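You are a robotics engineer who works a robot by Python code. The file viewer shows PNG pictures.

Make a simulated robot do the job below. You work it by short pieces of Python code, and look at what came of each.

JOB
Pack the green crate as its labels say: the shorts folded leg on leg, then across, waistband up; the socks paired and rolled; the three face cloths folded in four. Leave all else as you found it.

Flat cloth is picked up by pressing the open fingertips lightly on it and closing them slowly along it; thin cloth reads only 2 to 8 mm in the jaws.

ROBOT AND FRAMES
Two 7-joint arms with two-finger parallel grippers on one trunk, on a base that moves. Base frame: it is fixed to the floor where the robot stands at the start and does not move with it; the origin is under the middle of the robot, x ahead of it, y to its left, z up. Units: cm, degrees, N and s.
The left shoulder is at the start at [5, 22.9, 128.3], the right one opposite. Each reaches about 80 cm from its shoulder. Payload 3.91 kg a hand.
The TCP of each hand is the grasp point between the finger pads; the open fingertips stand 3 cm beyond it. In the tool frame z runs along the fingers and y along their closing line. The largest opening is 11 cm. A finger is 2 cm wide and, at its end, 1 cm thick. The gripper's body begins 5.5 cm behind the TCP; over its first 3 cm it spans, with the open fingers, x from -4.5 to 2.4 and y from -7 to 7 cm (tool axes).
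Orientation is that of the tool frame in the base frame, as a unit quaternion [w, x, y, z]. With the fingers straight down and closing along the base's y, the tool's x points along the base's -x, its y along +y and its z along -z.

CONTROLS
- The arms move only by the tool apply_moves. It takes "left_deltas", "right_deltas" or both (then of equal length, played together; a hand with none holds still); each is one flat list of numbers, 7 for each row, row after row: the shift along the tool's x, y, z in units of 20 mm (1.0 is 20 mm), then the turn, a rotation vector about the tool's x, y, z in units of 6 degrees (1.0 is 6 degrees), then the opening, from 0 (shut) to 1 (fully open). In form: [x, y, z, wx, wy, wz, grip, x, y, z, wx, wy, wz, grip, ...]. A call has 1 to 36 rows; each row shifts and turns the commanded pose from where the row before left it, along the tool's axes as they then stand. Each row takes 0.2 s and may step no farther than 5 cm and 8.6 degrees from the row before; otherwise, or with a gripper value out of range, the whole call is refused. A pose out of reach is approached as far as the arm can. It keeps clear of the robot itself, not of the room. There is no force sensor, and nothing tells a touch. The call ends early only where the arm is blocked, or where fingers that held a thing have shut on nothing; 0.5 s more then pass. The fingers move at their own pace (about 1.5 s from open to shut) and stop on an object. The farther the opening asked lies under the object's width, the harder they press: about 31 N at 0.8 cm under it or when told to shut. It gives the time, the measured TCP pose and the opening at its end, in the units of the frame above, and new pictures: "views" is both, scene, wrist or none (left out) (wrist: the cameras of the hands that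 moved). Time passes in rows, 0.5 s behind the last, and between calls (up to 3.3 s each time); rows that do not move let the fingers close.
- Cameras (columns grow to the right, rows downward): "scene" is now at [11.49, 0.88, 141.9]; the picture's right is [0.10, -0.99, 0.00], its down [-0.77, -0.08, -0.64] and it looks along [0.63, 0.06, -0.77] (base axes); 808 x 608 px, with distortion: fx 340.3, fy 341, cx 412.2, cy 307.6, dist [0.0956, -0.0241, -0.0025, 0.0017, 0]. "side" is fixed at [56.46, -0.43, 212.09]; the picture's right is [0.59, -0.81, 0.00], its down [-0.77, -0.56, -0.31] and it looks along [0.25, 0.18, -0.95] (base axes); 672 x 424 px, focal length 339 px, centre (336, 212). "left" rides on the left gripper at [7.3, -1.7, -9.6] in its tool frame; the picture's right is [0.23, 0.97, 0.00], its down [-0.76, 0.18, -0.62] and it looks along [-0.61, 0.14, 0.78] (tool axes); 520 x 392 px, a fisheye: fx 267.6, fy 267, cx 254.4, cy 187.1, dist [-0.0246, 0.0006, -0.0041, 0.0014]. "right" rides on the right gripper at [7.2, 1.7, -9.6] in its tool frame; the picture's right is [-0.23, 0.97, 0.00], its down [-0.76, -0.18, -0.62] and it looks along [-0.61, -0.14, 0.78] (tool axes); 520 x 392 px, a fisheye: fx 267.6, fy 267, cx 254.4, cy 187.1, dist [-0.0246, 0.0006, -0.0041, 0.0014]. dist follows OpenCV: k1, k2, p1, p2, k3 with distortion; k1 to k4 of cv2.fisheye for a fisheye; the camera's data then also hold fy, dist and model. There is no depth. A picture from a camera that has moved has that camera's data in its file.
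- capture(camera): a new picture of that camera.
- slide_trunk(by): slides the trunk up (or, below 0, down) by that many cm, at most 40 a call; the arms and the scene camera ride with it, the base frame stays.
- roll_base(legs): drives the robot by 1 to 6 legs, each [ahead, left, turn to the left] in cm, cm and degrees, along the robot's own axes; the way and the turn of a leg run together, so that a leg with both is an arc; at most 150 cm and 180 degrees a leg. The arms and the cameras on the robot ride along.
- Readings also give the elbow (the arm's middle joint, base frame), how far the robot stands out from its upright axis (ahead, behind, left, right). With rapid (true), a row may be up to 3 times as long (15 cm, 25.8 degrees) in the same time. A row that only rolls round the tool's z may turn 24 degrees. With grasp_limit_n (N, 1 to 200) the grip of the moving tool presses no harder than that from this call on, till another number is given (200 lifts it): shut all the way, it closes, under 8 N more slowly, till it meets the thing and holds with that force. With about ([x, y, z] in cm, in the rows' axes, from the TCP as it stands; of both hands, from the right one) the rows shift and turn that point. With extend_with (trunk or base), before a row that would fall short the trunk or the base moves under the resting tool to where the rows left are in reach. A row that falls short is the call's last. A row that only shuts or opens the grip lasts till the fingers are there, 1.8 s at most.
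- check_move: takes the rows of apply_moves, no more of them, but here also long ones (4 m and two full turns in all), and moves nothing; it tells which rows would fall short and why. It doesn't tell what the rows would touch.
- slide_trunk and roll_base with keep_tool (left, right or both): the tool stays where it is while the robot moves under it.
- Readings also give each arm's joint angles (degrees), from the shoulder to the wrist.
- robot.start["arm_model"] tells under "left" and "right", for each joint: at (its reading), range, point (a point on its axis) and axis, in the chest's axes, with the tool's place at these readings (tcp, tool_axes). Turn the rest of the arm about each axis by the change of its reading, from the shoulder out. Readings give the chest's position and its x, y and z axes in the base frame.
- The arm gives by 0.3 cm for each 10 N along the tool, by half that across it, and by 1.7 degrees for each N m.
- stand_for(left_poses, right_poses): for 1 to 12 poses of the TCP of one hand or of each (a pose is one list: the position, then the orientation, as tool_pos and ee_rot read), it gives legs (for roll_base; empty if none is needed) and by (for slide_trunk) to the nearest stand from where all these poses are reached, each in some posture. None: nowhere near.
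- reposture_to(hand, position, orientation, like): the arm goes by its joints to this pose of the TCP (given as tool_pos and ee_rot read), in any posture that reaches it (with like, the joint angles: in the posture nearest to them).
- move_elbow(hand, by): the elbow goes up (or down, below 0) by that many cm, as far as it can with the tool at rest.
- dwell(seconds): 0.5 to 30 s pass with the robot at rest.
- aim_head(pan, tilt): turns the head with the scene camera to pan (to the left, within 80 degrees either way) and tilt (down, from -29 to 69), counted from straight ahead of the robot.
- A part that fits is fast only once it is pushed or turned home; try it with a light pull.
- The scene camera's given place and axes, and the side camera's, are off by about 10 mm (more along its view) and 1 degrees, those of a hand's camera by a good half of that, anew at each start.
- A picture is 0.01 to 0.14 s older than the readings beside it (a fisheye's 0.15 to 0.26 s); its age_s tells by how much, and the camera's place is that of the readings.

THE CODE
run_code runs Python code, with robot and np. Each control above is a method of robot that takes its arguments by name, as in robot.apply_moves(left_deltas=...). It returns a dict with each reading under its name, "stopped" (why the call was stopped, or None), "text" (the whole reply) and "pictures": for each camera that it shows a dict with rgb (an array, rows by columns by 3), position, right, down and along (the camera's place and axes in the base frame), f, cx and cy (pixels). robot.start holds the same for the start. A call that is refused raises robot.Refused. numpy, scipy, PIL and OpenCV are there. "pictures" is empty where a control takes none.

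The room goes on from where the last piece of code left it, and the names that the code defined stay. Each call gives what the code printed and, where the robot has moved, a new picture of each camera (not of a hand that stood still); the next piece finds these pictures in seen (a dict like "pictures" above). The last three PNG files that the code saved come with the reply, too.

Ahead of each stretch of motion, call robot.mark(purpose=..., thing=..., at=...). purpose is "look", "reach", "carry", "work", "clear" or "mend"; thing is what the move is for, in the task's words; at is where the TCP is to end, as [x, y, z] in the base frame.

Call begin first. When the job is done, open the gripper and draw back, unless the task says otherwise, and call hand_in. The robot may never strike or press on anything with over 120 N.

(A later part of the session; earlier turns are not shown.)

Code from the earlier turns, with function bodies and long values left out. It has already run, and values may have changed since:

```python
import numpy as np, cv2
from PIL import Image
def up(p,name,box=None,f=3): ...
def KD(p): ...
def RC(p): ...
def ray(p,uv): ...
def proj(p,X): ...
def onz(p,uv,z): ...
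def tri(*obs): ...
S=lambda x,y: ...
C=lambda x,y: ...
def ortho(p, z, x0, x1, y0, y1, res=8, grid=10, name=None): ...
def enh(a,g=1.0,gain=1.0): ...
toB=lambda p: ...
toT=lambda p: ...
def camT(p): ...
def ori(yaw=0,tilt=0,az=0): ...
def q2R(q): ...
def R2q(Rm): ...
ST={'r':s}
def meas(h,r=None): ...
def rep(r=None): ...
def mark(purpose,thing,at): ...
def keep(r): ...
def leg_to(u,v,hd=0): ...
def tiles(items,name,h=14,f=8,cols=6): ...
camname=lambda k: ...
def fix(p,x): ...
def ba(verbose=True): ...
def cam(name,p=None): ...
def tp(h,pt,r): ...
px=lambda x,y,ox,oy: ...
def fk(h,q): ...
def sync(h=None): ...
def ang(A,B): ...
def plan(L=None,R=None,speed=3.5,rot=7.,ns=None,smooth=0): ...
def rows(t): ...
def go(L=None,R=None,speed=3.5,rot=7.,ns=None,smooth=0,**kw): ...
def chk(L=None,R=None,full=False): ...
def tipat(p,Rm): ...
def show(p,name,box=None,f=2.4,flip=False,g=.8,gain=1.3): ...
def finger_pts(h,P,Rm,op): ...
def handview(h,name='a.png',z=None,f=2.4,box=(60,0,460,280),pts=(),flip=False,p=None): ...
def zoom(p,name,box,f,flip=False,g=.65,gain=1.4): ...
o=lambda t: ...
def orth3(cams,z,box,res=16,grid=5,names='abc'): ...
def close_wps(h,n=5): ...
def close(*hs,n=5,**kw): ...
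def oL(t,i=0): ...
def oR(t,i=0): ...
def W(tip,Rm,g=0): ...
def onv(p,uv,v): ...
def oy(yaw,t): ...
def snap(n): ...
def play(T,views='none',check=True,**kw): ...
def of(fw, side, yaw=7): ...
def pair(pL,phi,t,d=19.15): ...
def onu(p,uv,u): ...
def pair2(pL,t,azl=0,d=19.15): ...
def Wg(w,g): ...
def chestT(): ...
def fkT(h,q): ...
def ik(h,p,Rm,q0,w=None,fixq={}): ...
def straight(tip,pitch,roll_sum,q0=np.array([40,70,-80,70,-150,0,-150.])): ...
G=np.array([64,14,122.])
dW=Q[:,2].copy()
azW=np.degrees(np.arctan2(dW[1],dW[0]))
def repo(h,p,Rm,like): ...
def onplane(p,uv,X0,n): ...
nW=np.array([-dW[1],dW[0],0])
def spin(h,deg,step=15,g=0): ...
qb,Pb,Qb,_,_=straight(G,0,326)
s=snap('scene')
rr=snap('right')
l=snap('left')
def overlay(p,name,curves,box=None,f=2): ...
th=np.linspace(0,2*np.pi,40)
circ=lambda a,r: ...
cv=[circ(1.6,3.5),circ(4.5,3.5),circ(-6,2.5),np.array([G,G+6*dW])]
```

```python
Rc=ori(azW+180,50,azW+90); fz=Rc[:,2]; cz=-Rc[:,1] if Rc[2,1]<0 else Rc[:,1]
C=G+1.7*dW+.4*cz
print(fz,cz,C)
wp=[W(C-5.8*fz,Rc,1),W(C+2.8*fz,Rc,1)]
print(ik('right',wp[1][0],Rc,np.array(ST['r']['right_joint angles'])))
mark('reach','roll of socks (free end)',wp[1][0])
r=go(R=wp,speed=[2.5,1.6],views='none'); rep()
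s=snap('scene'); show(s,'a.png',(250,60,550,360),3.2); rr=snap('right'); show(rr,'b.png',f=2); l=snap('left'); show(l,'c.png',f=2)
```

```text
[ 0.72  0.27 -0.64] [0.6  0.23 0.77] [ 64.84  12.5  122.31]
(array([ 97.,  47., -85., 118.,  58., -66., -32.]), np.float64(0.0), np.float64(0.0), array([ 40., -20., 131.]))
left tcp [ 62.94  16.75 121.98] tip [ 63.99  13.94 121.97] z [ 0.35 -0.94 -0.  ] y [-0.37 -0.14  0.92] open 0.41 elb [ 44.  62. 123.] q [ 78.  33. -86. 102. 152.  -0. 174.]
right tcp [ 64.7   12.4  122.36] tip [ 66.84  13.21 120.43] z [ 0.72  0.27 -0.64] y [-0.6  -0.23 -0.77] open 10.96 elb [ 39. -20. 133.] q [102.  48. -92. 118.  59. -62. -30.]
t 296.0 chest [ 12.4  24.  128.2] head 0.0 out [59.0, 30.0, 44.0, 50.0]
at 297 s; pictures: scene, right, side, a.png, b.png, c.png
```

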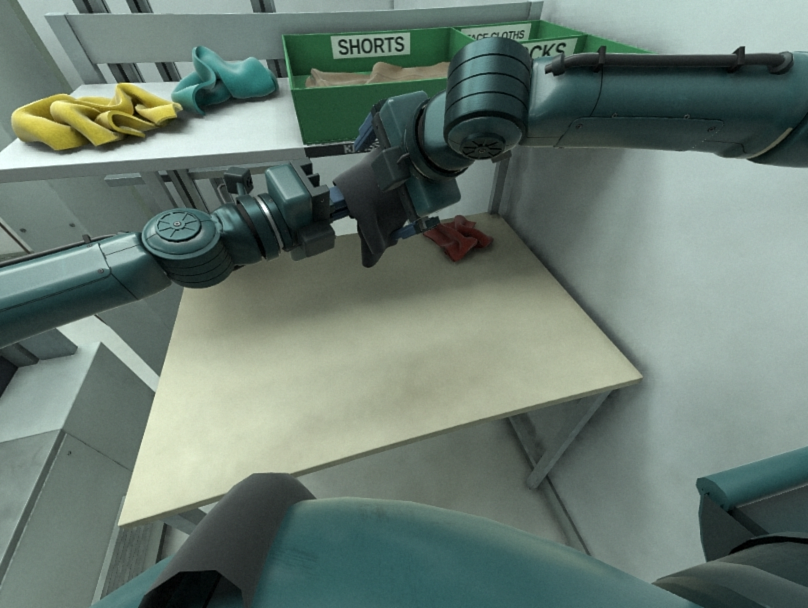

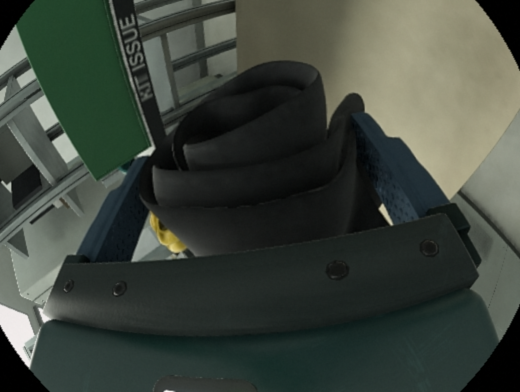

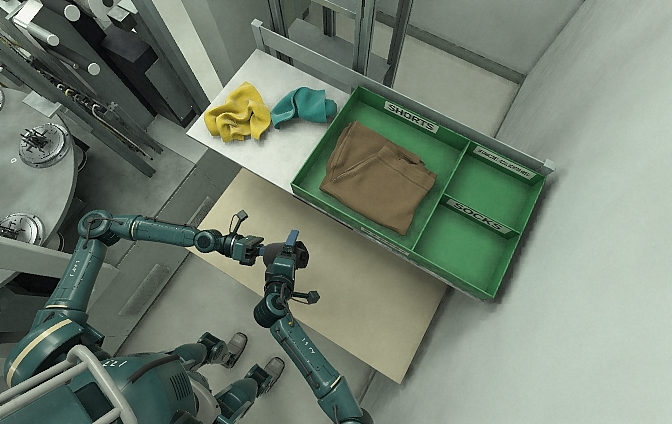

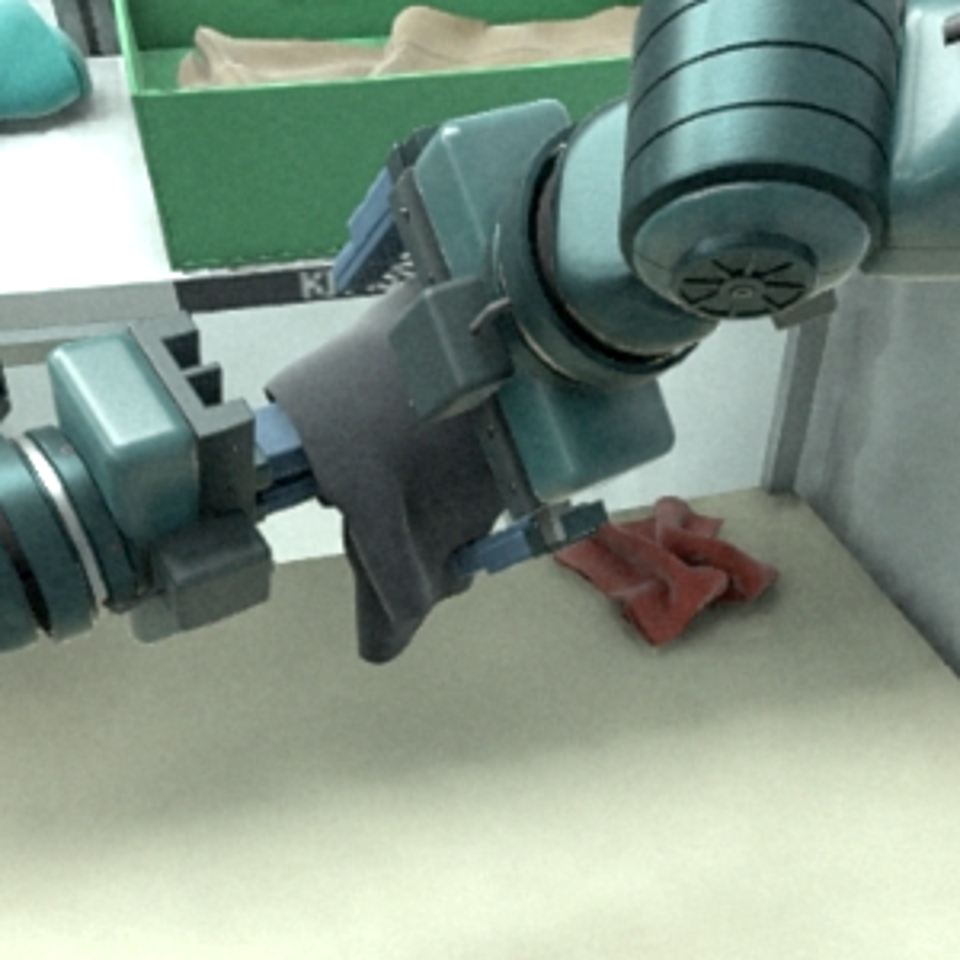

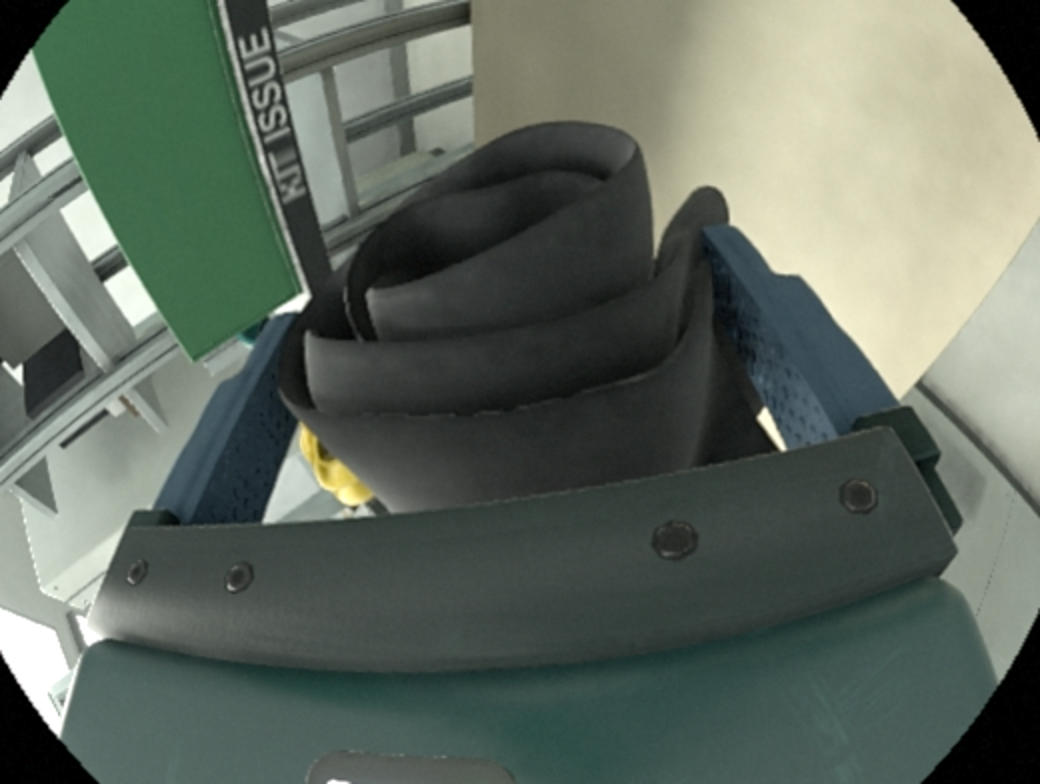

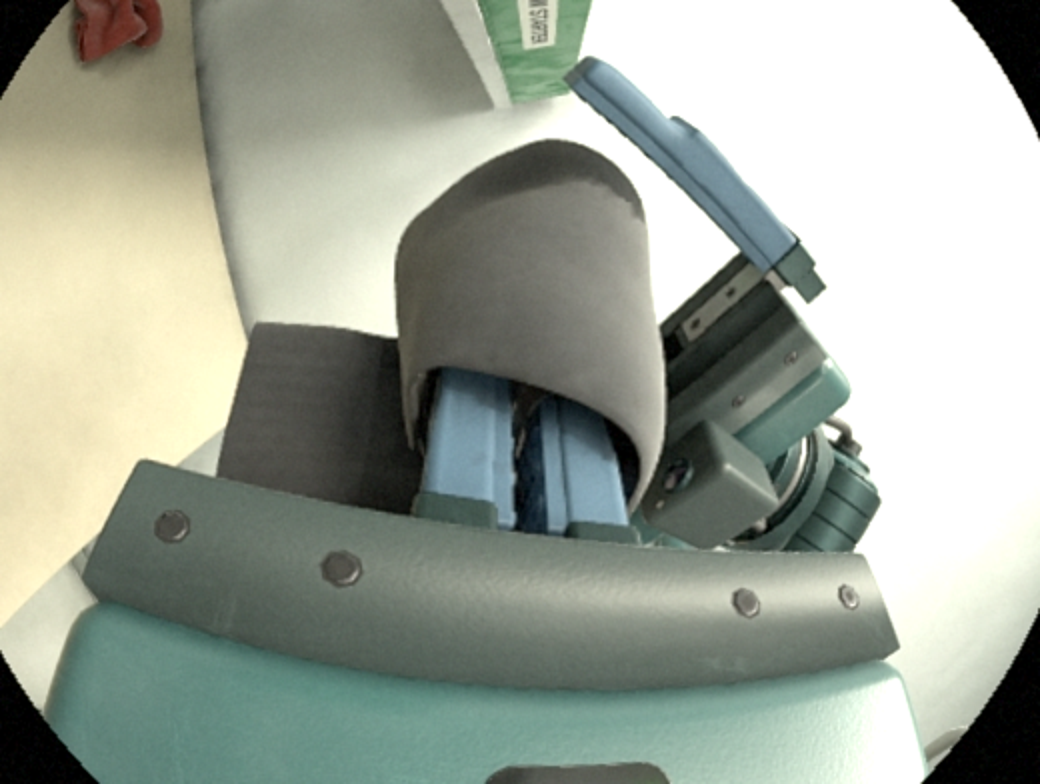

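```python
C=G+1.45*dW
r=go(R=[W(C+2.9*fz,Rc,.6),(None,None,0)],ns=[4,1],views='none',grasp_limit_n=12); rep()
s=snap('scene'); show(s,'a.png',(250,60,550,360),3.2); rr=snap('right'); show(rr,'b.png',f=2); l=snap('left'); show(l,'c.png',f=2)
```

```text
left tcp [ 62.89  16.76 121.95] tip [ 63.92  13.95 121.94] z [ 0.35 -0.94 -0.  ] y [-0.37 -0.14  0.92] open 0.41 elb [ 44.  62. 123.] q [ 78.  33. -86. 103. 152.  -0. 174.]
right tcp [ 64.52  12.56 122.07] tip [ 66.66  13.37 120.12] z [ 0.71  0.27 -0.65] y [-0.61 -0.22 -0.76] open 4.61 elb [ 39. -20. 133.] q [103.  47. -93. 118.  60. -62. -29.]
t 300.5 chest [ 12.4  24.  128.1] head 0.0 out [56.0, 30.0, 44.0, 50.0]
at 301 s; pictures: scene, right, side, a.png, b.png, c.png
```

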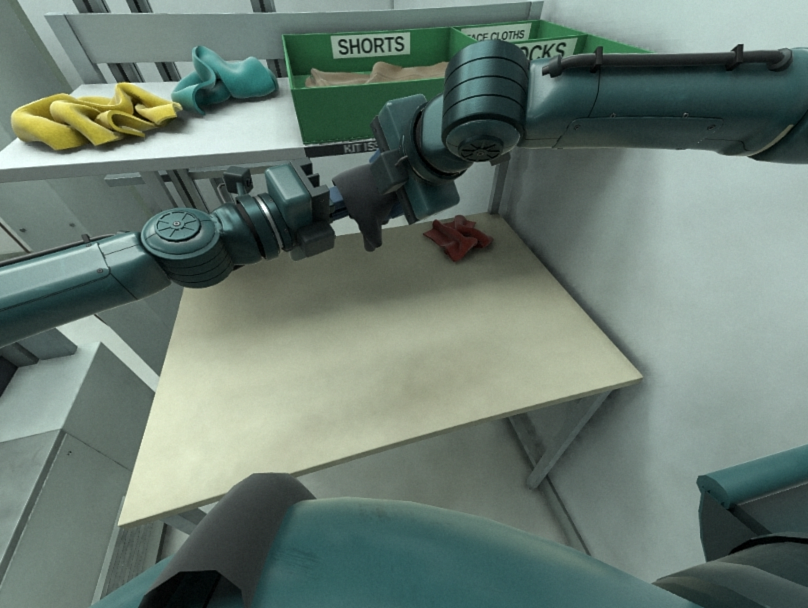

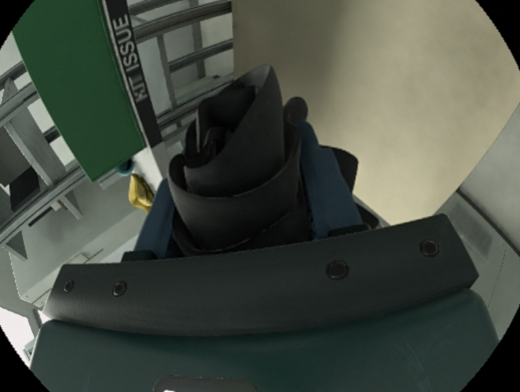

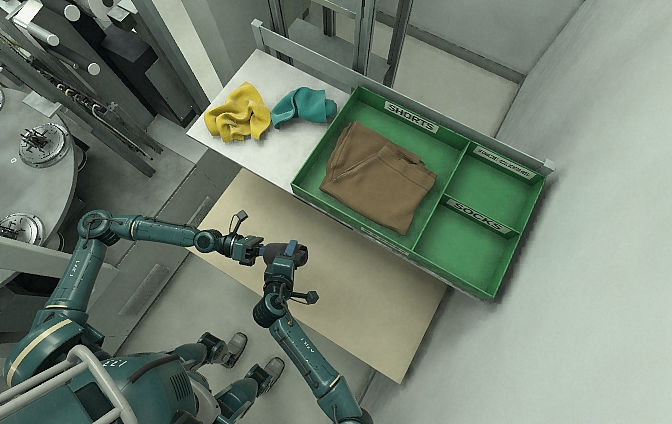

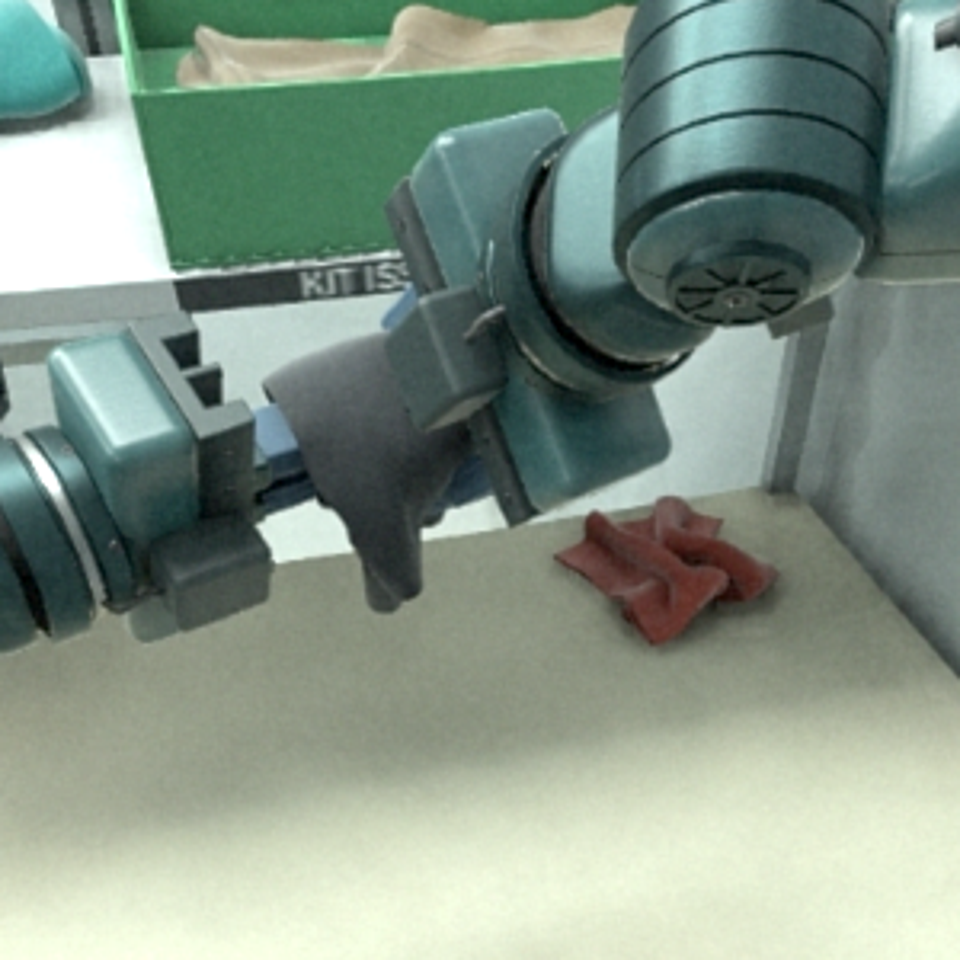

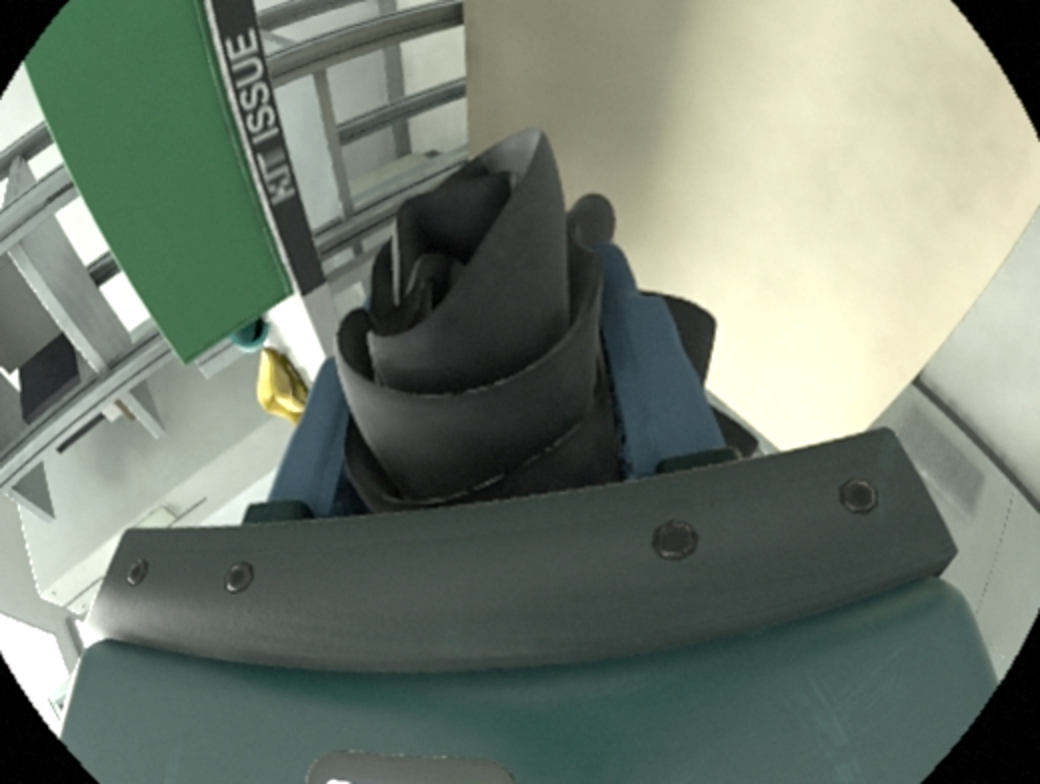

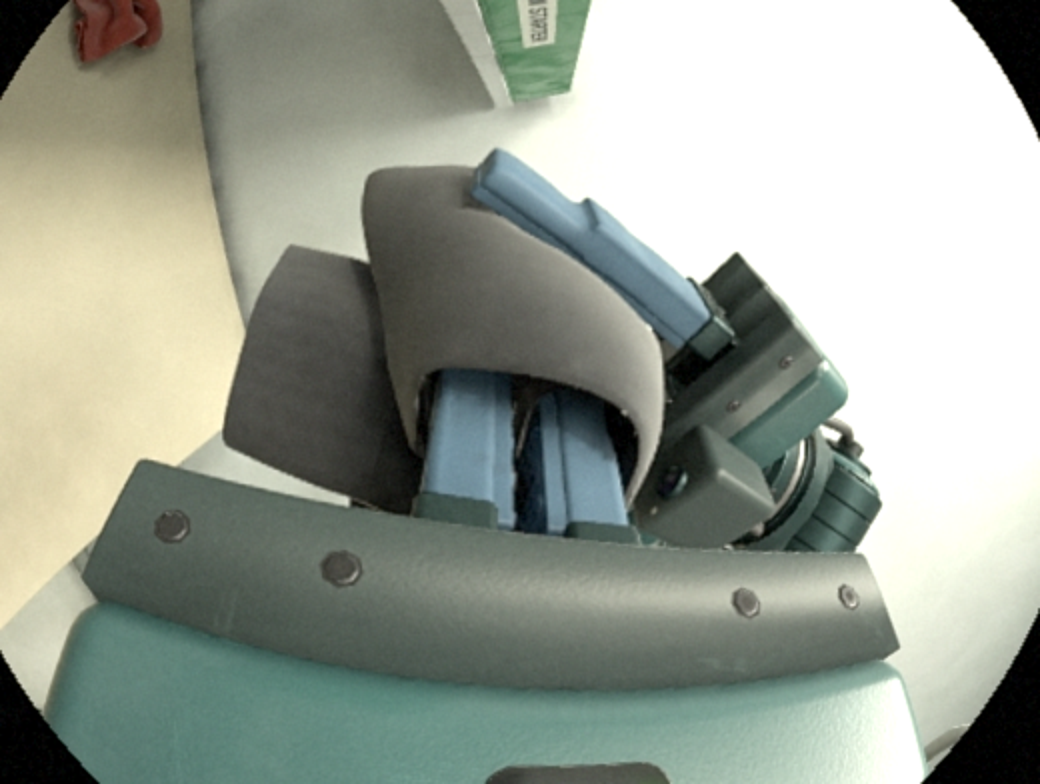

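```python
mark('work','slide the roll of socks off the left fingers',C+8*dW)
r=go(L=[(None,None,.075)],views='none',check=False); rep()
r=go(R=[W(C+2.9*fz+3*dW,Rc,0)],speed=.6,views='none'); rep()
s=snap('scene'); show(s,'a.png',(250,60,550,360),3.2); rr=snap('right'); show(rr,'b.png',f=2); l=snap('left'); show(l,'c.png',f=2)
```

```text
left tcp [ 62.86  16.8  121.9 ] tip [ 63.91  13.99 121.91] z [ 0.35 -0.94  0.  ] y [-0.37 -0.14  0.92] open 0.72 elb [ 44.  62. 122.] q [ 77.  33. -85. 103. 152.   0. 174.]
right tcp [ 64.5   12.55 122.07] tip [ 66.63  13.35 120.12] z [ 0.71  0.27 -0.65] y [-0.61 -0.23 -0.76] open 4.64 elb [ 39. -20. 133.] q [103.  47. -93. 118.  60. -62. -29.]
t 302.1 chest [ 12.4  24.  128.1] head 0.0 out [56.0, 30.0, 44.0, 50.0]
left tcp [ 62.95  16.77 121.97] tip [ 64.    13.96 121.98] z [ 0.35 -0.94  0.  ] y [-0.37 -0.14  0.92] open 0.81 elb [ 44.  62. 122.] q [ 77.  33. -85. 103. 152.  -0. 174.]
right tcp [ 65.57   9.73 122.01] tip [ 67.71  10.55 120.07] z [ 0.71  0.27 -0.65] y [-0.6  -0.23 -0.76] open 2.99 elb [ 38. -22. 133.] q [103.  52. -93. 117.  61. -59. -35.]
t 303.9 chest [ 12.4  24.  128.1] head 0.0 out [57.0, 30.0, 44.0, 52.0]
at 305 s; pictures: scene, right, left, side, a.png, b.png, c.png
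```

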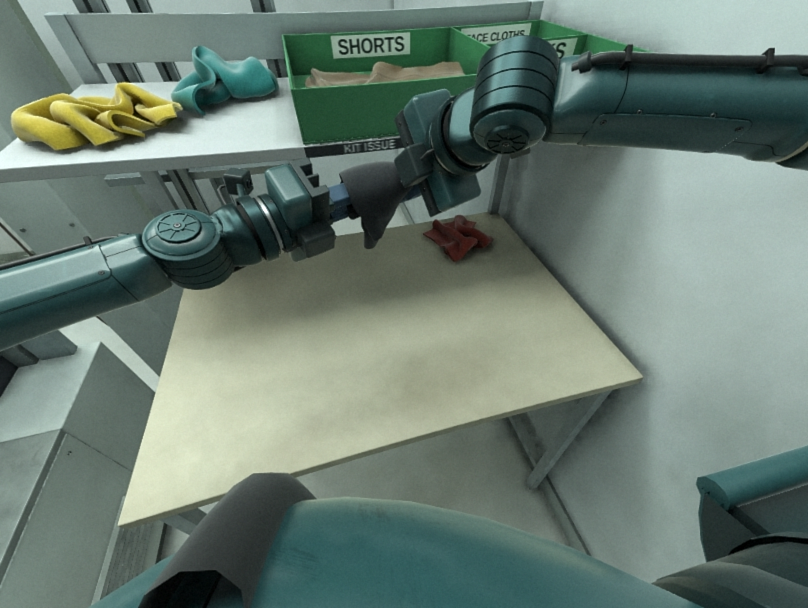

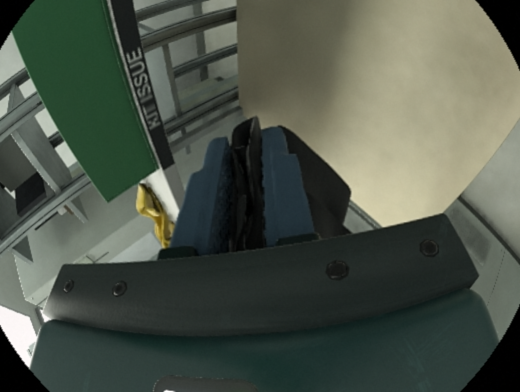

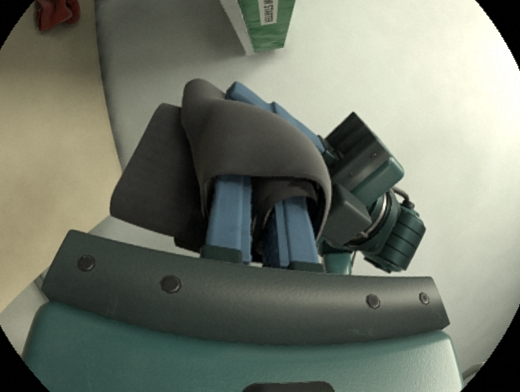

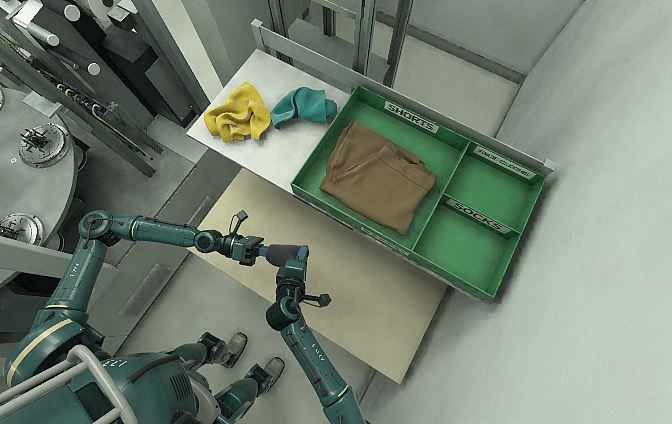

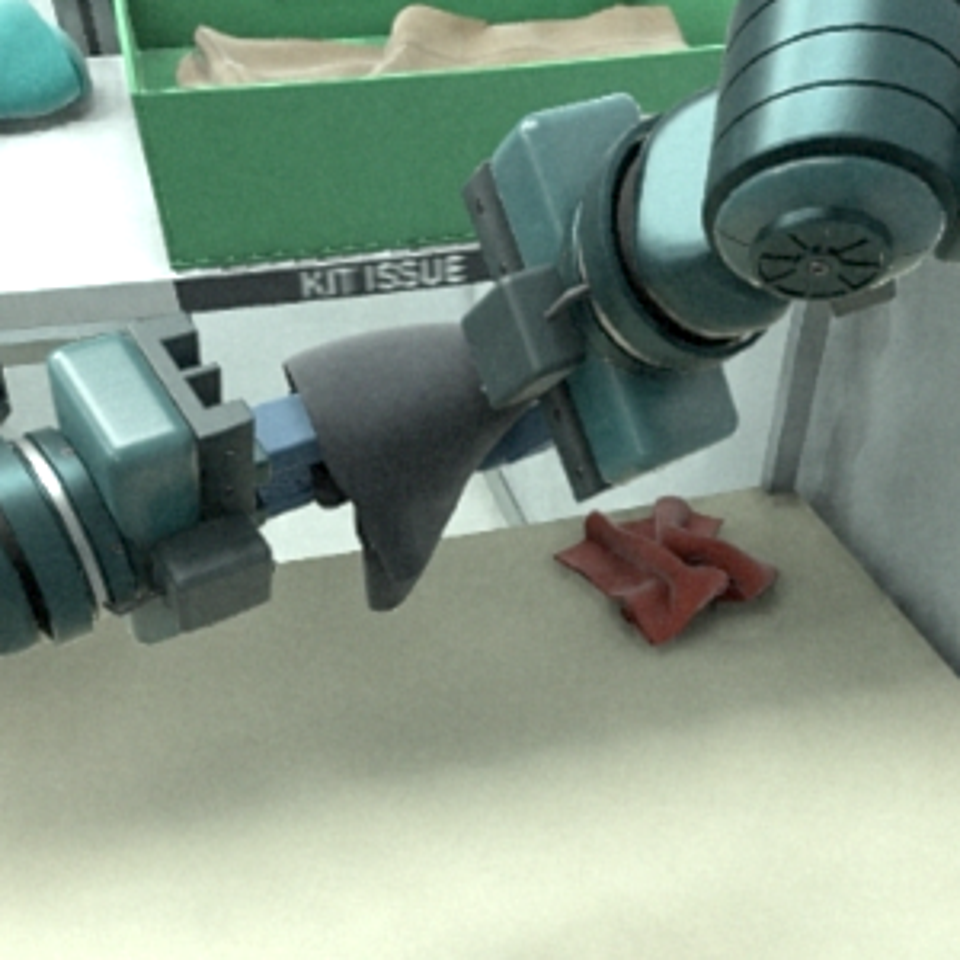

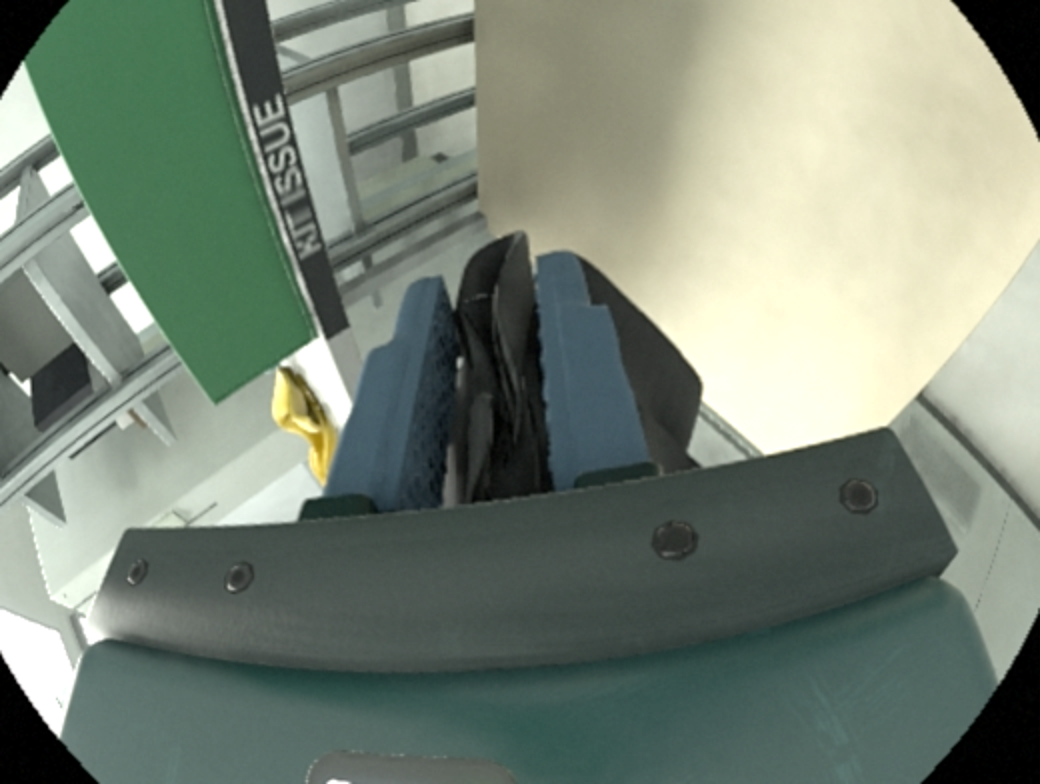

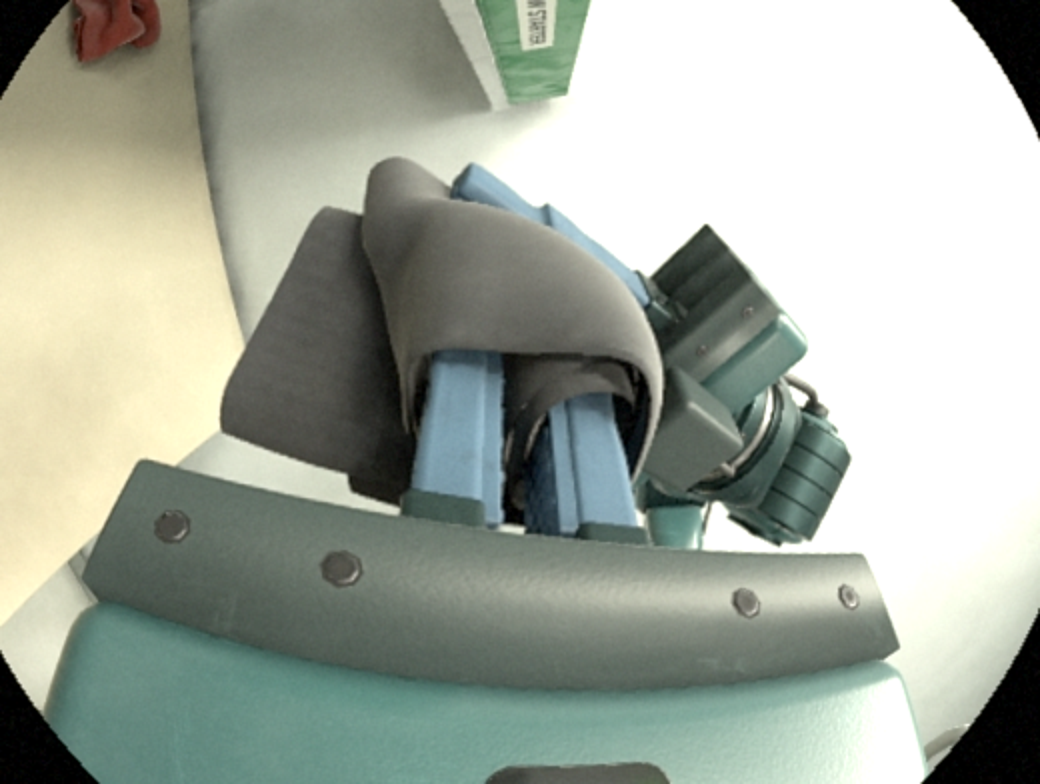

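```python
r=keep(robot.dwell(seconds=.5)); rep()
s=snap('scene'); rr=snap('right'); l=snap('left'); sd=snap('side')
show(rr,'a.png',(160,80,380,280),4.5,g=.5,gain=1.5); show(l,'b.png',(100,60,400,290),3.4,g=.5,gain=1.4); show(sd,'c.png',(230,215,330,300),9)
```

```text
left tcp [ 62.93  16.77 121.96] tip [ 63.98  13.96 121.97] z [ 0.35 -0.94  0.  ] y [-0.37 -0.14  0.92] open 0.78 elb [ 44.  62. 122.] q [ 77.  33. -85. 103. 152.  -0. 174.]
right tcp [ 65.57   9.7  122.1 ] tip [ 67.72  10.51 120.17] z [ 0.72  0.27 -0.64] y [-0.6  -0.23 -0.77] open 1.59 elb [ 38. -22. 133.] q [103.  52. -93. 117.  61. -59. -35.]
t 305.6 chest [ 12.4  24.  128.1] head 0.0 out [57.0, 30.0, 44.0, 52.0]
at 306 s; pictures: scene, side, a.png, b.png, c.png
```

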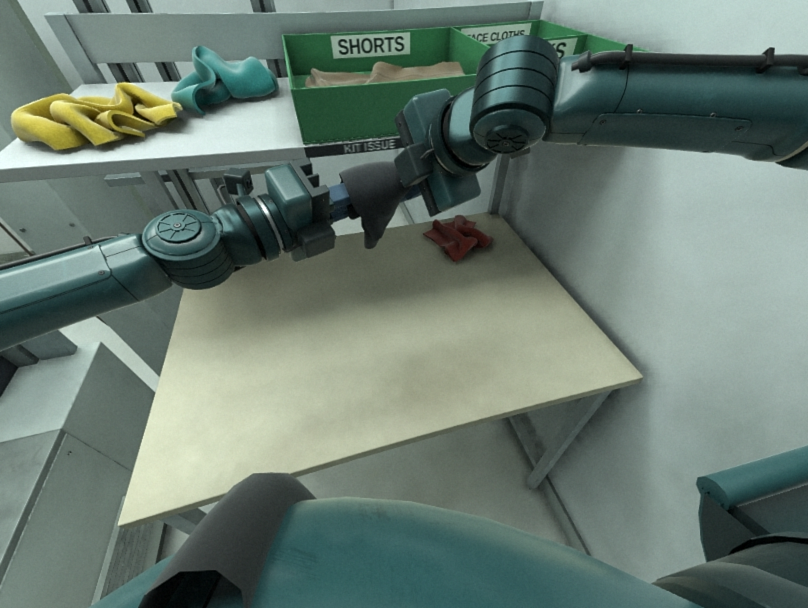

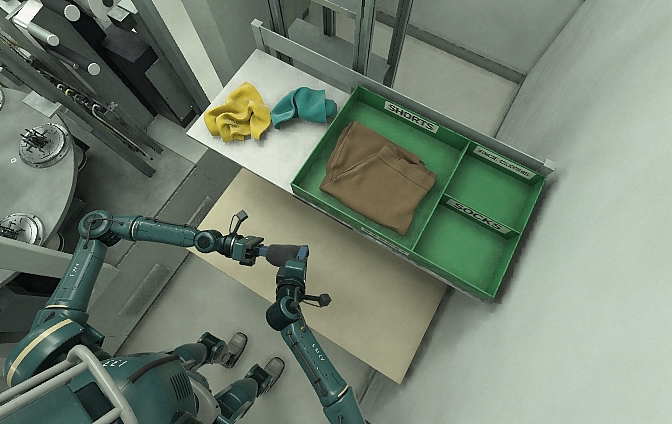

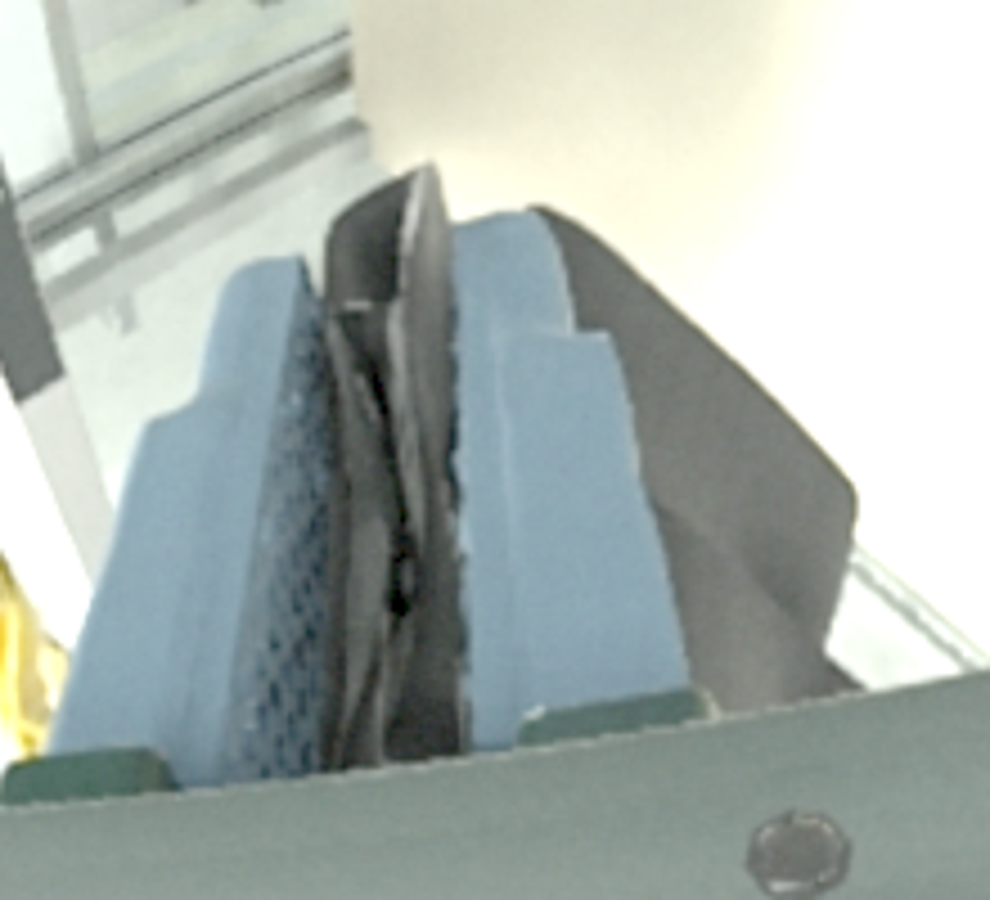

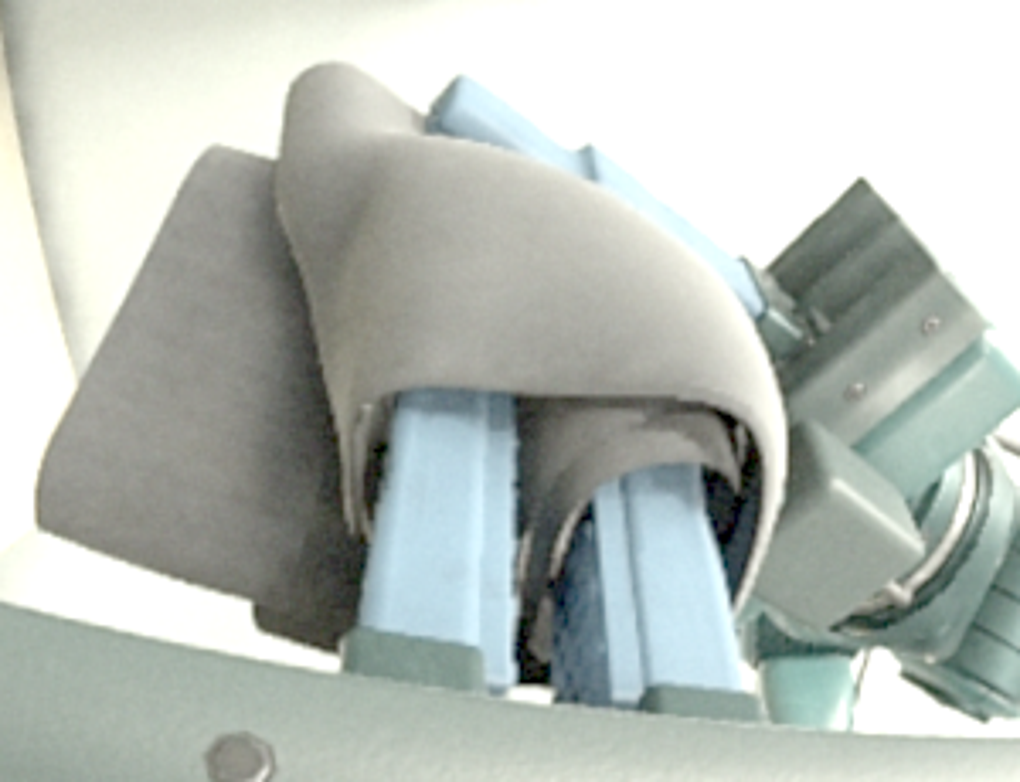

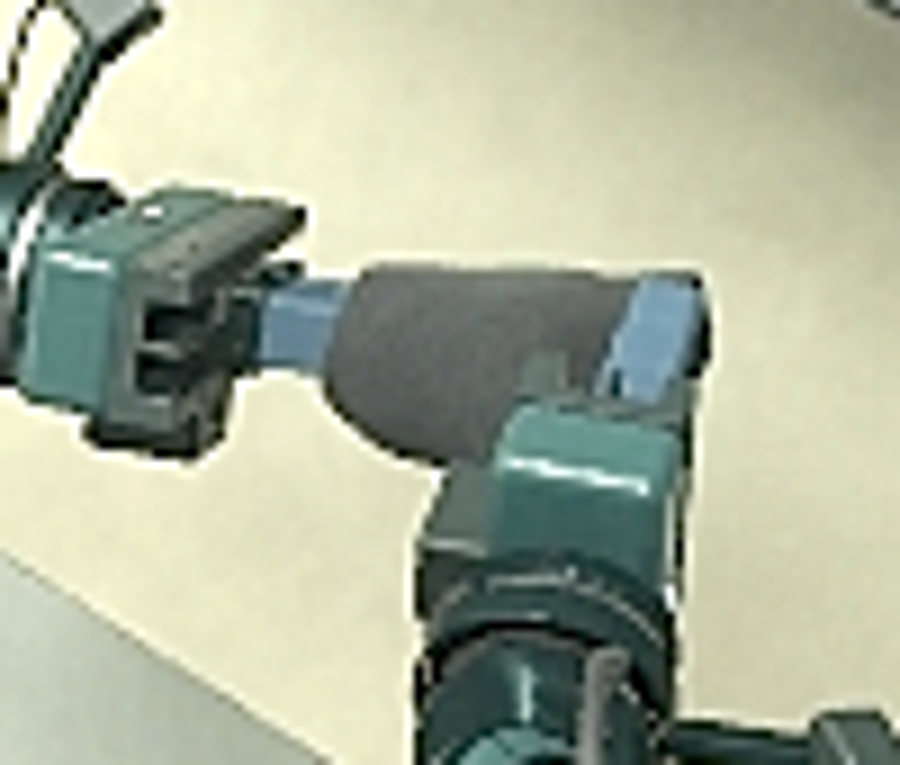

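```python
r=go(R=[(None,None,0),W(C+2.9*fz+4.5*dW,Rc,0)],speed=.5,views='none',grasp_limit_n=28); rep()
s=snap('scene'); rr=snap('right'); l=snap('left'); sd=snap('side')
show(rr,'a.png',(160,80,380,280),4.5,g=.5,gain=1.5); show(l,'b.png',(100,60,400,290),3.4,g=.5,gain=1.4); show(s,'c.png',(250,60,550,360),3.2)
```

```text
left tcp [ 62.96  16.74 121.99] tip [ 64.02  13.93 122.  ] z [ 0.35 -0.94  0.  ] y [-0.37 -0.14  0.92] open 0.81 elb [ 44.  62. 122.] q [ 77.  32. -85. 102. 152.   0. 174.]
right tcp [ 66.08   8.35 122.03] tip [ 68.22   9.17 120.09] z [ 0.71  0.27 -0.65] y [-0.6  -0.23 -0.76] open 1.25 elb [ 37. -23. 132.] q [102.  53. -93. 116.  63. -58. -38.]
t 307.4 chest [ 12.4  24.  128.1] head 0.0 out [57.0, 30.0, 44.0, 53.0]
at 308 s; pictures: scene, right, side, a.png, b.png, c.png
```

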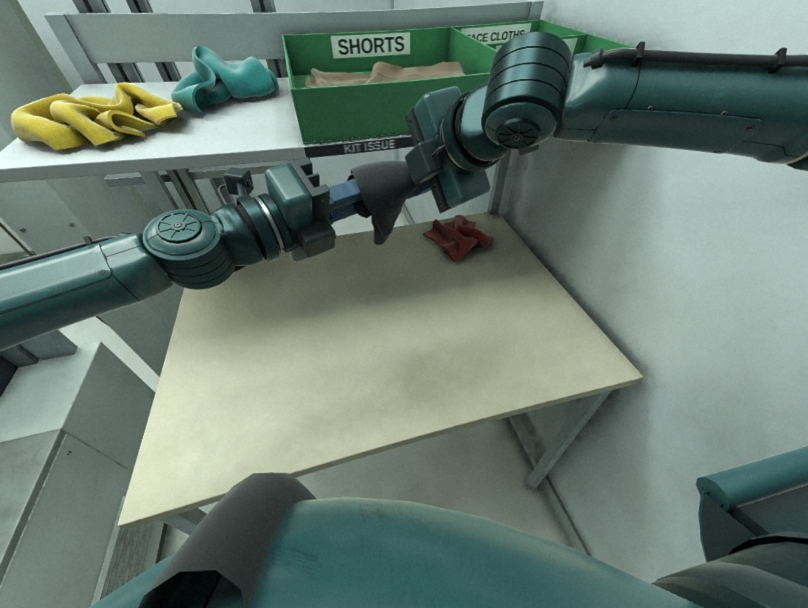

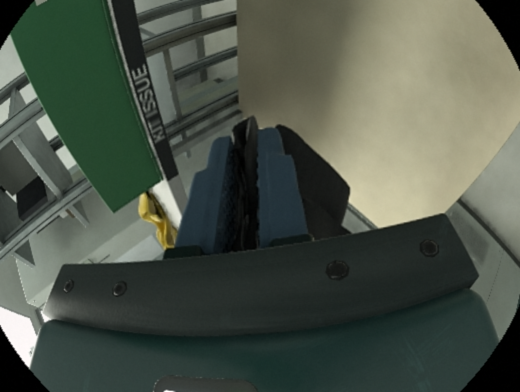

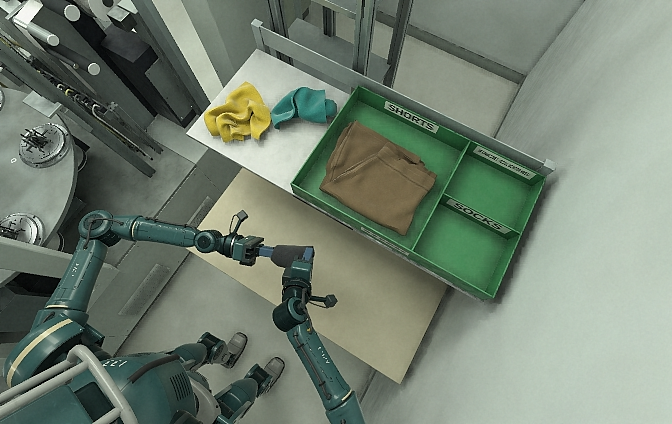

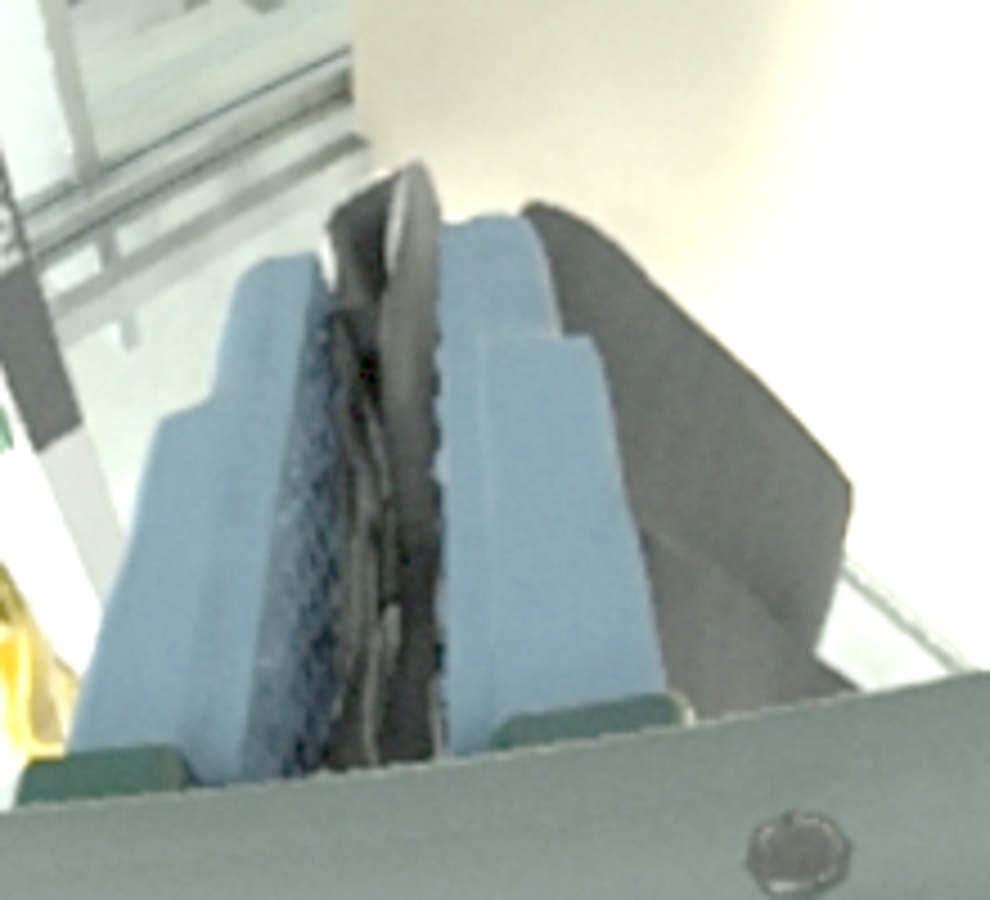

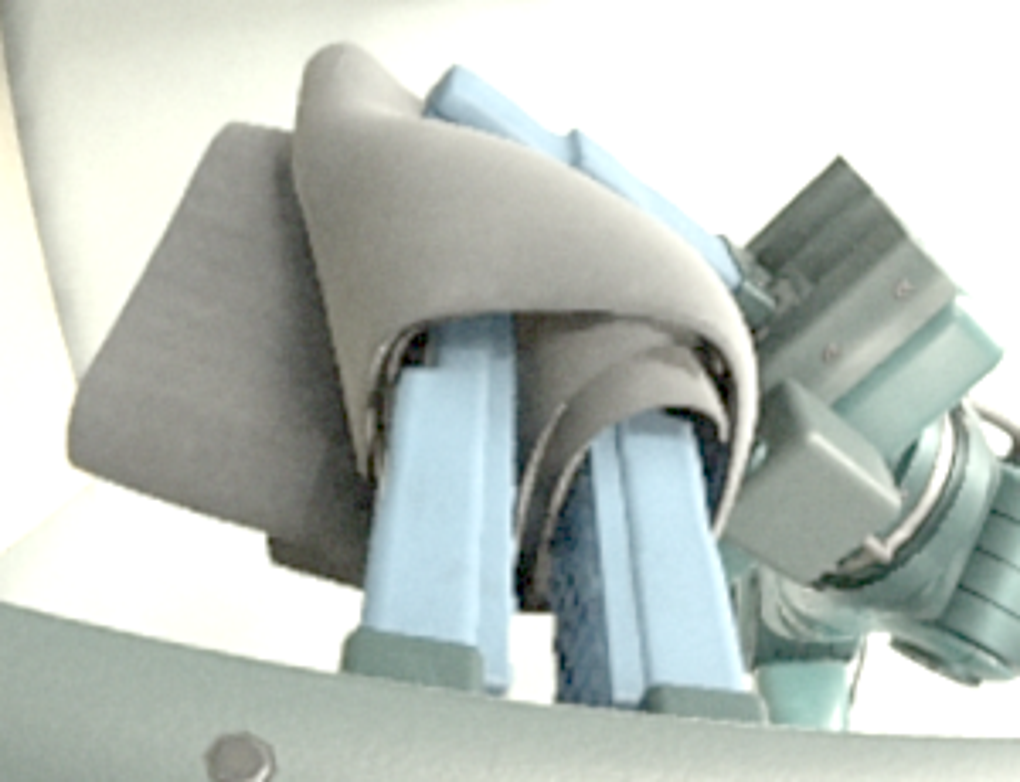

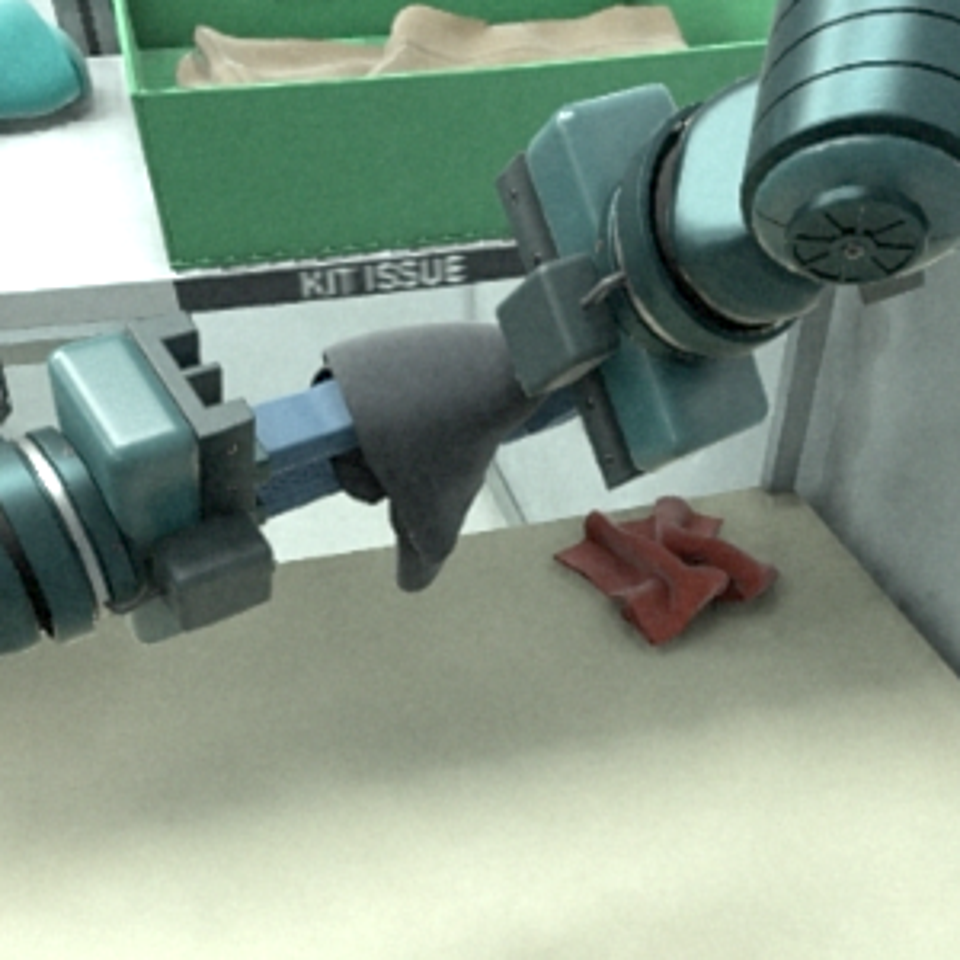

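```python
r=go(R=[W(C+2.9*fz+7*dW,Rc,0),W(C+2.9*fz+11.5*dW,Rc,0)],speed=[.6,1],views='none'); rep()
s=snap('scene'); rr=snap('right'); l=snap('left'); sd=snap('side')
show(rr,'a.png',(160,80,380,280),4.5,g=.5,gain=1.5); show(l,'b.png',(100,30,400,260),3.4,g=.5,gain=1.4); show(s,'c.png',(250,60,550,360),3.2)
```

```text
left tcp [ 62.94  16.78 121.97] tip [ 63.99  13.97 121.98] z [ 0.35 -0.94  0.  ] y [-0.37 -0.14  0.92] open 0.81 elb [ 44.  62. 122.] q [ 77.  33. -85. 103. 152.   0. 174.]
right tcp [ 68.57   1.79 122.06] tip [ 70.71   2.6  120.12] z [ 0.71  0.27 -0.65] y [-0.61 -0.22 -0.76] open 1.25 elb [ 34. -25. 131.] q [101.  60. -92. 110.  70. -53. -52.]
t 310.1 chest [ 12.4  24.  128.1] head 0.0 out [60.0, 30.0, 44.0, 55.0]
at 310 s; pictures: scene, right, side, a.png, b.png, c.png
```

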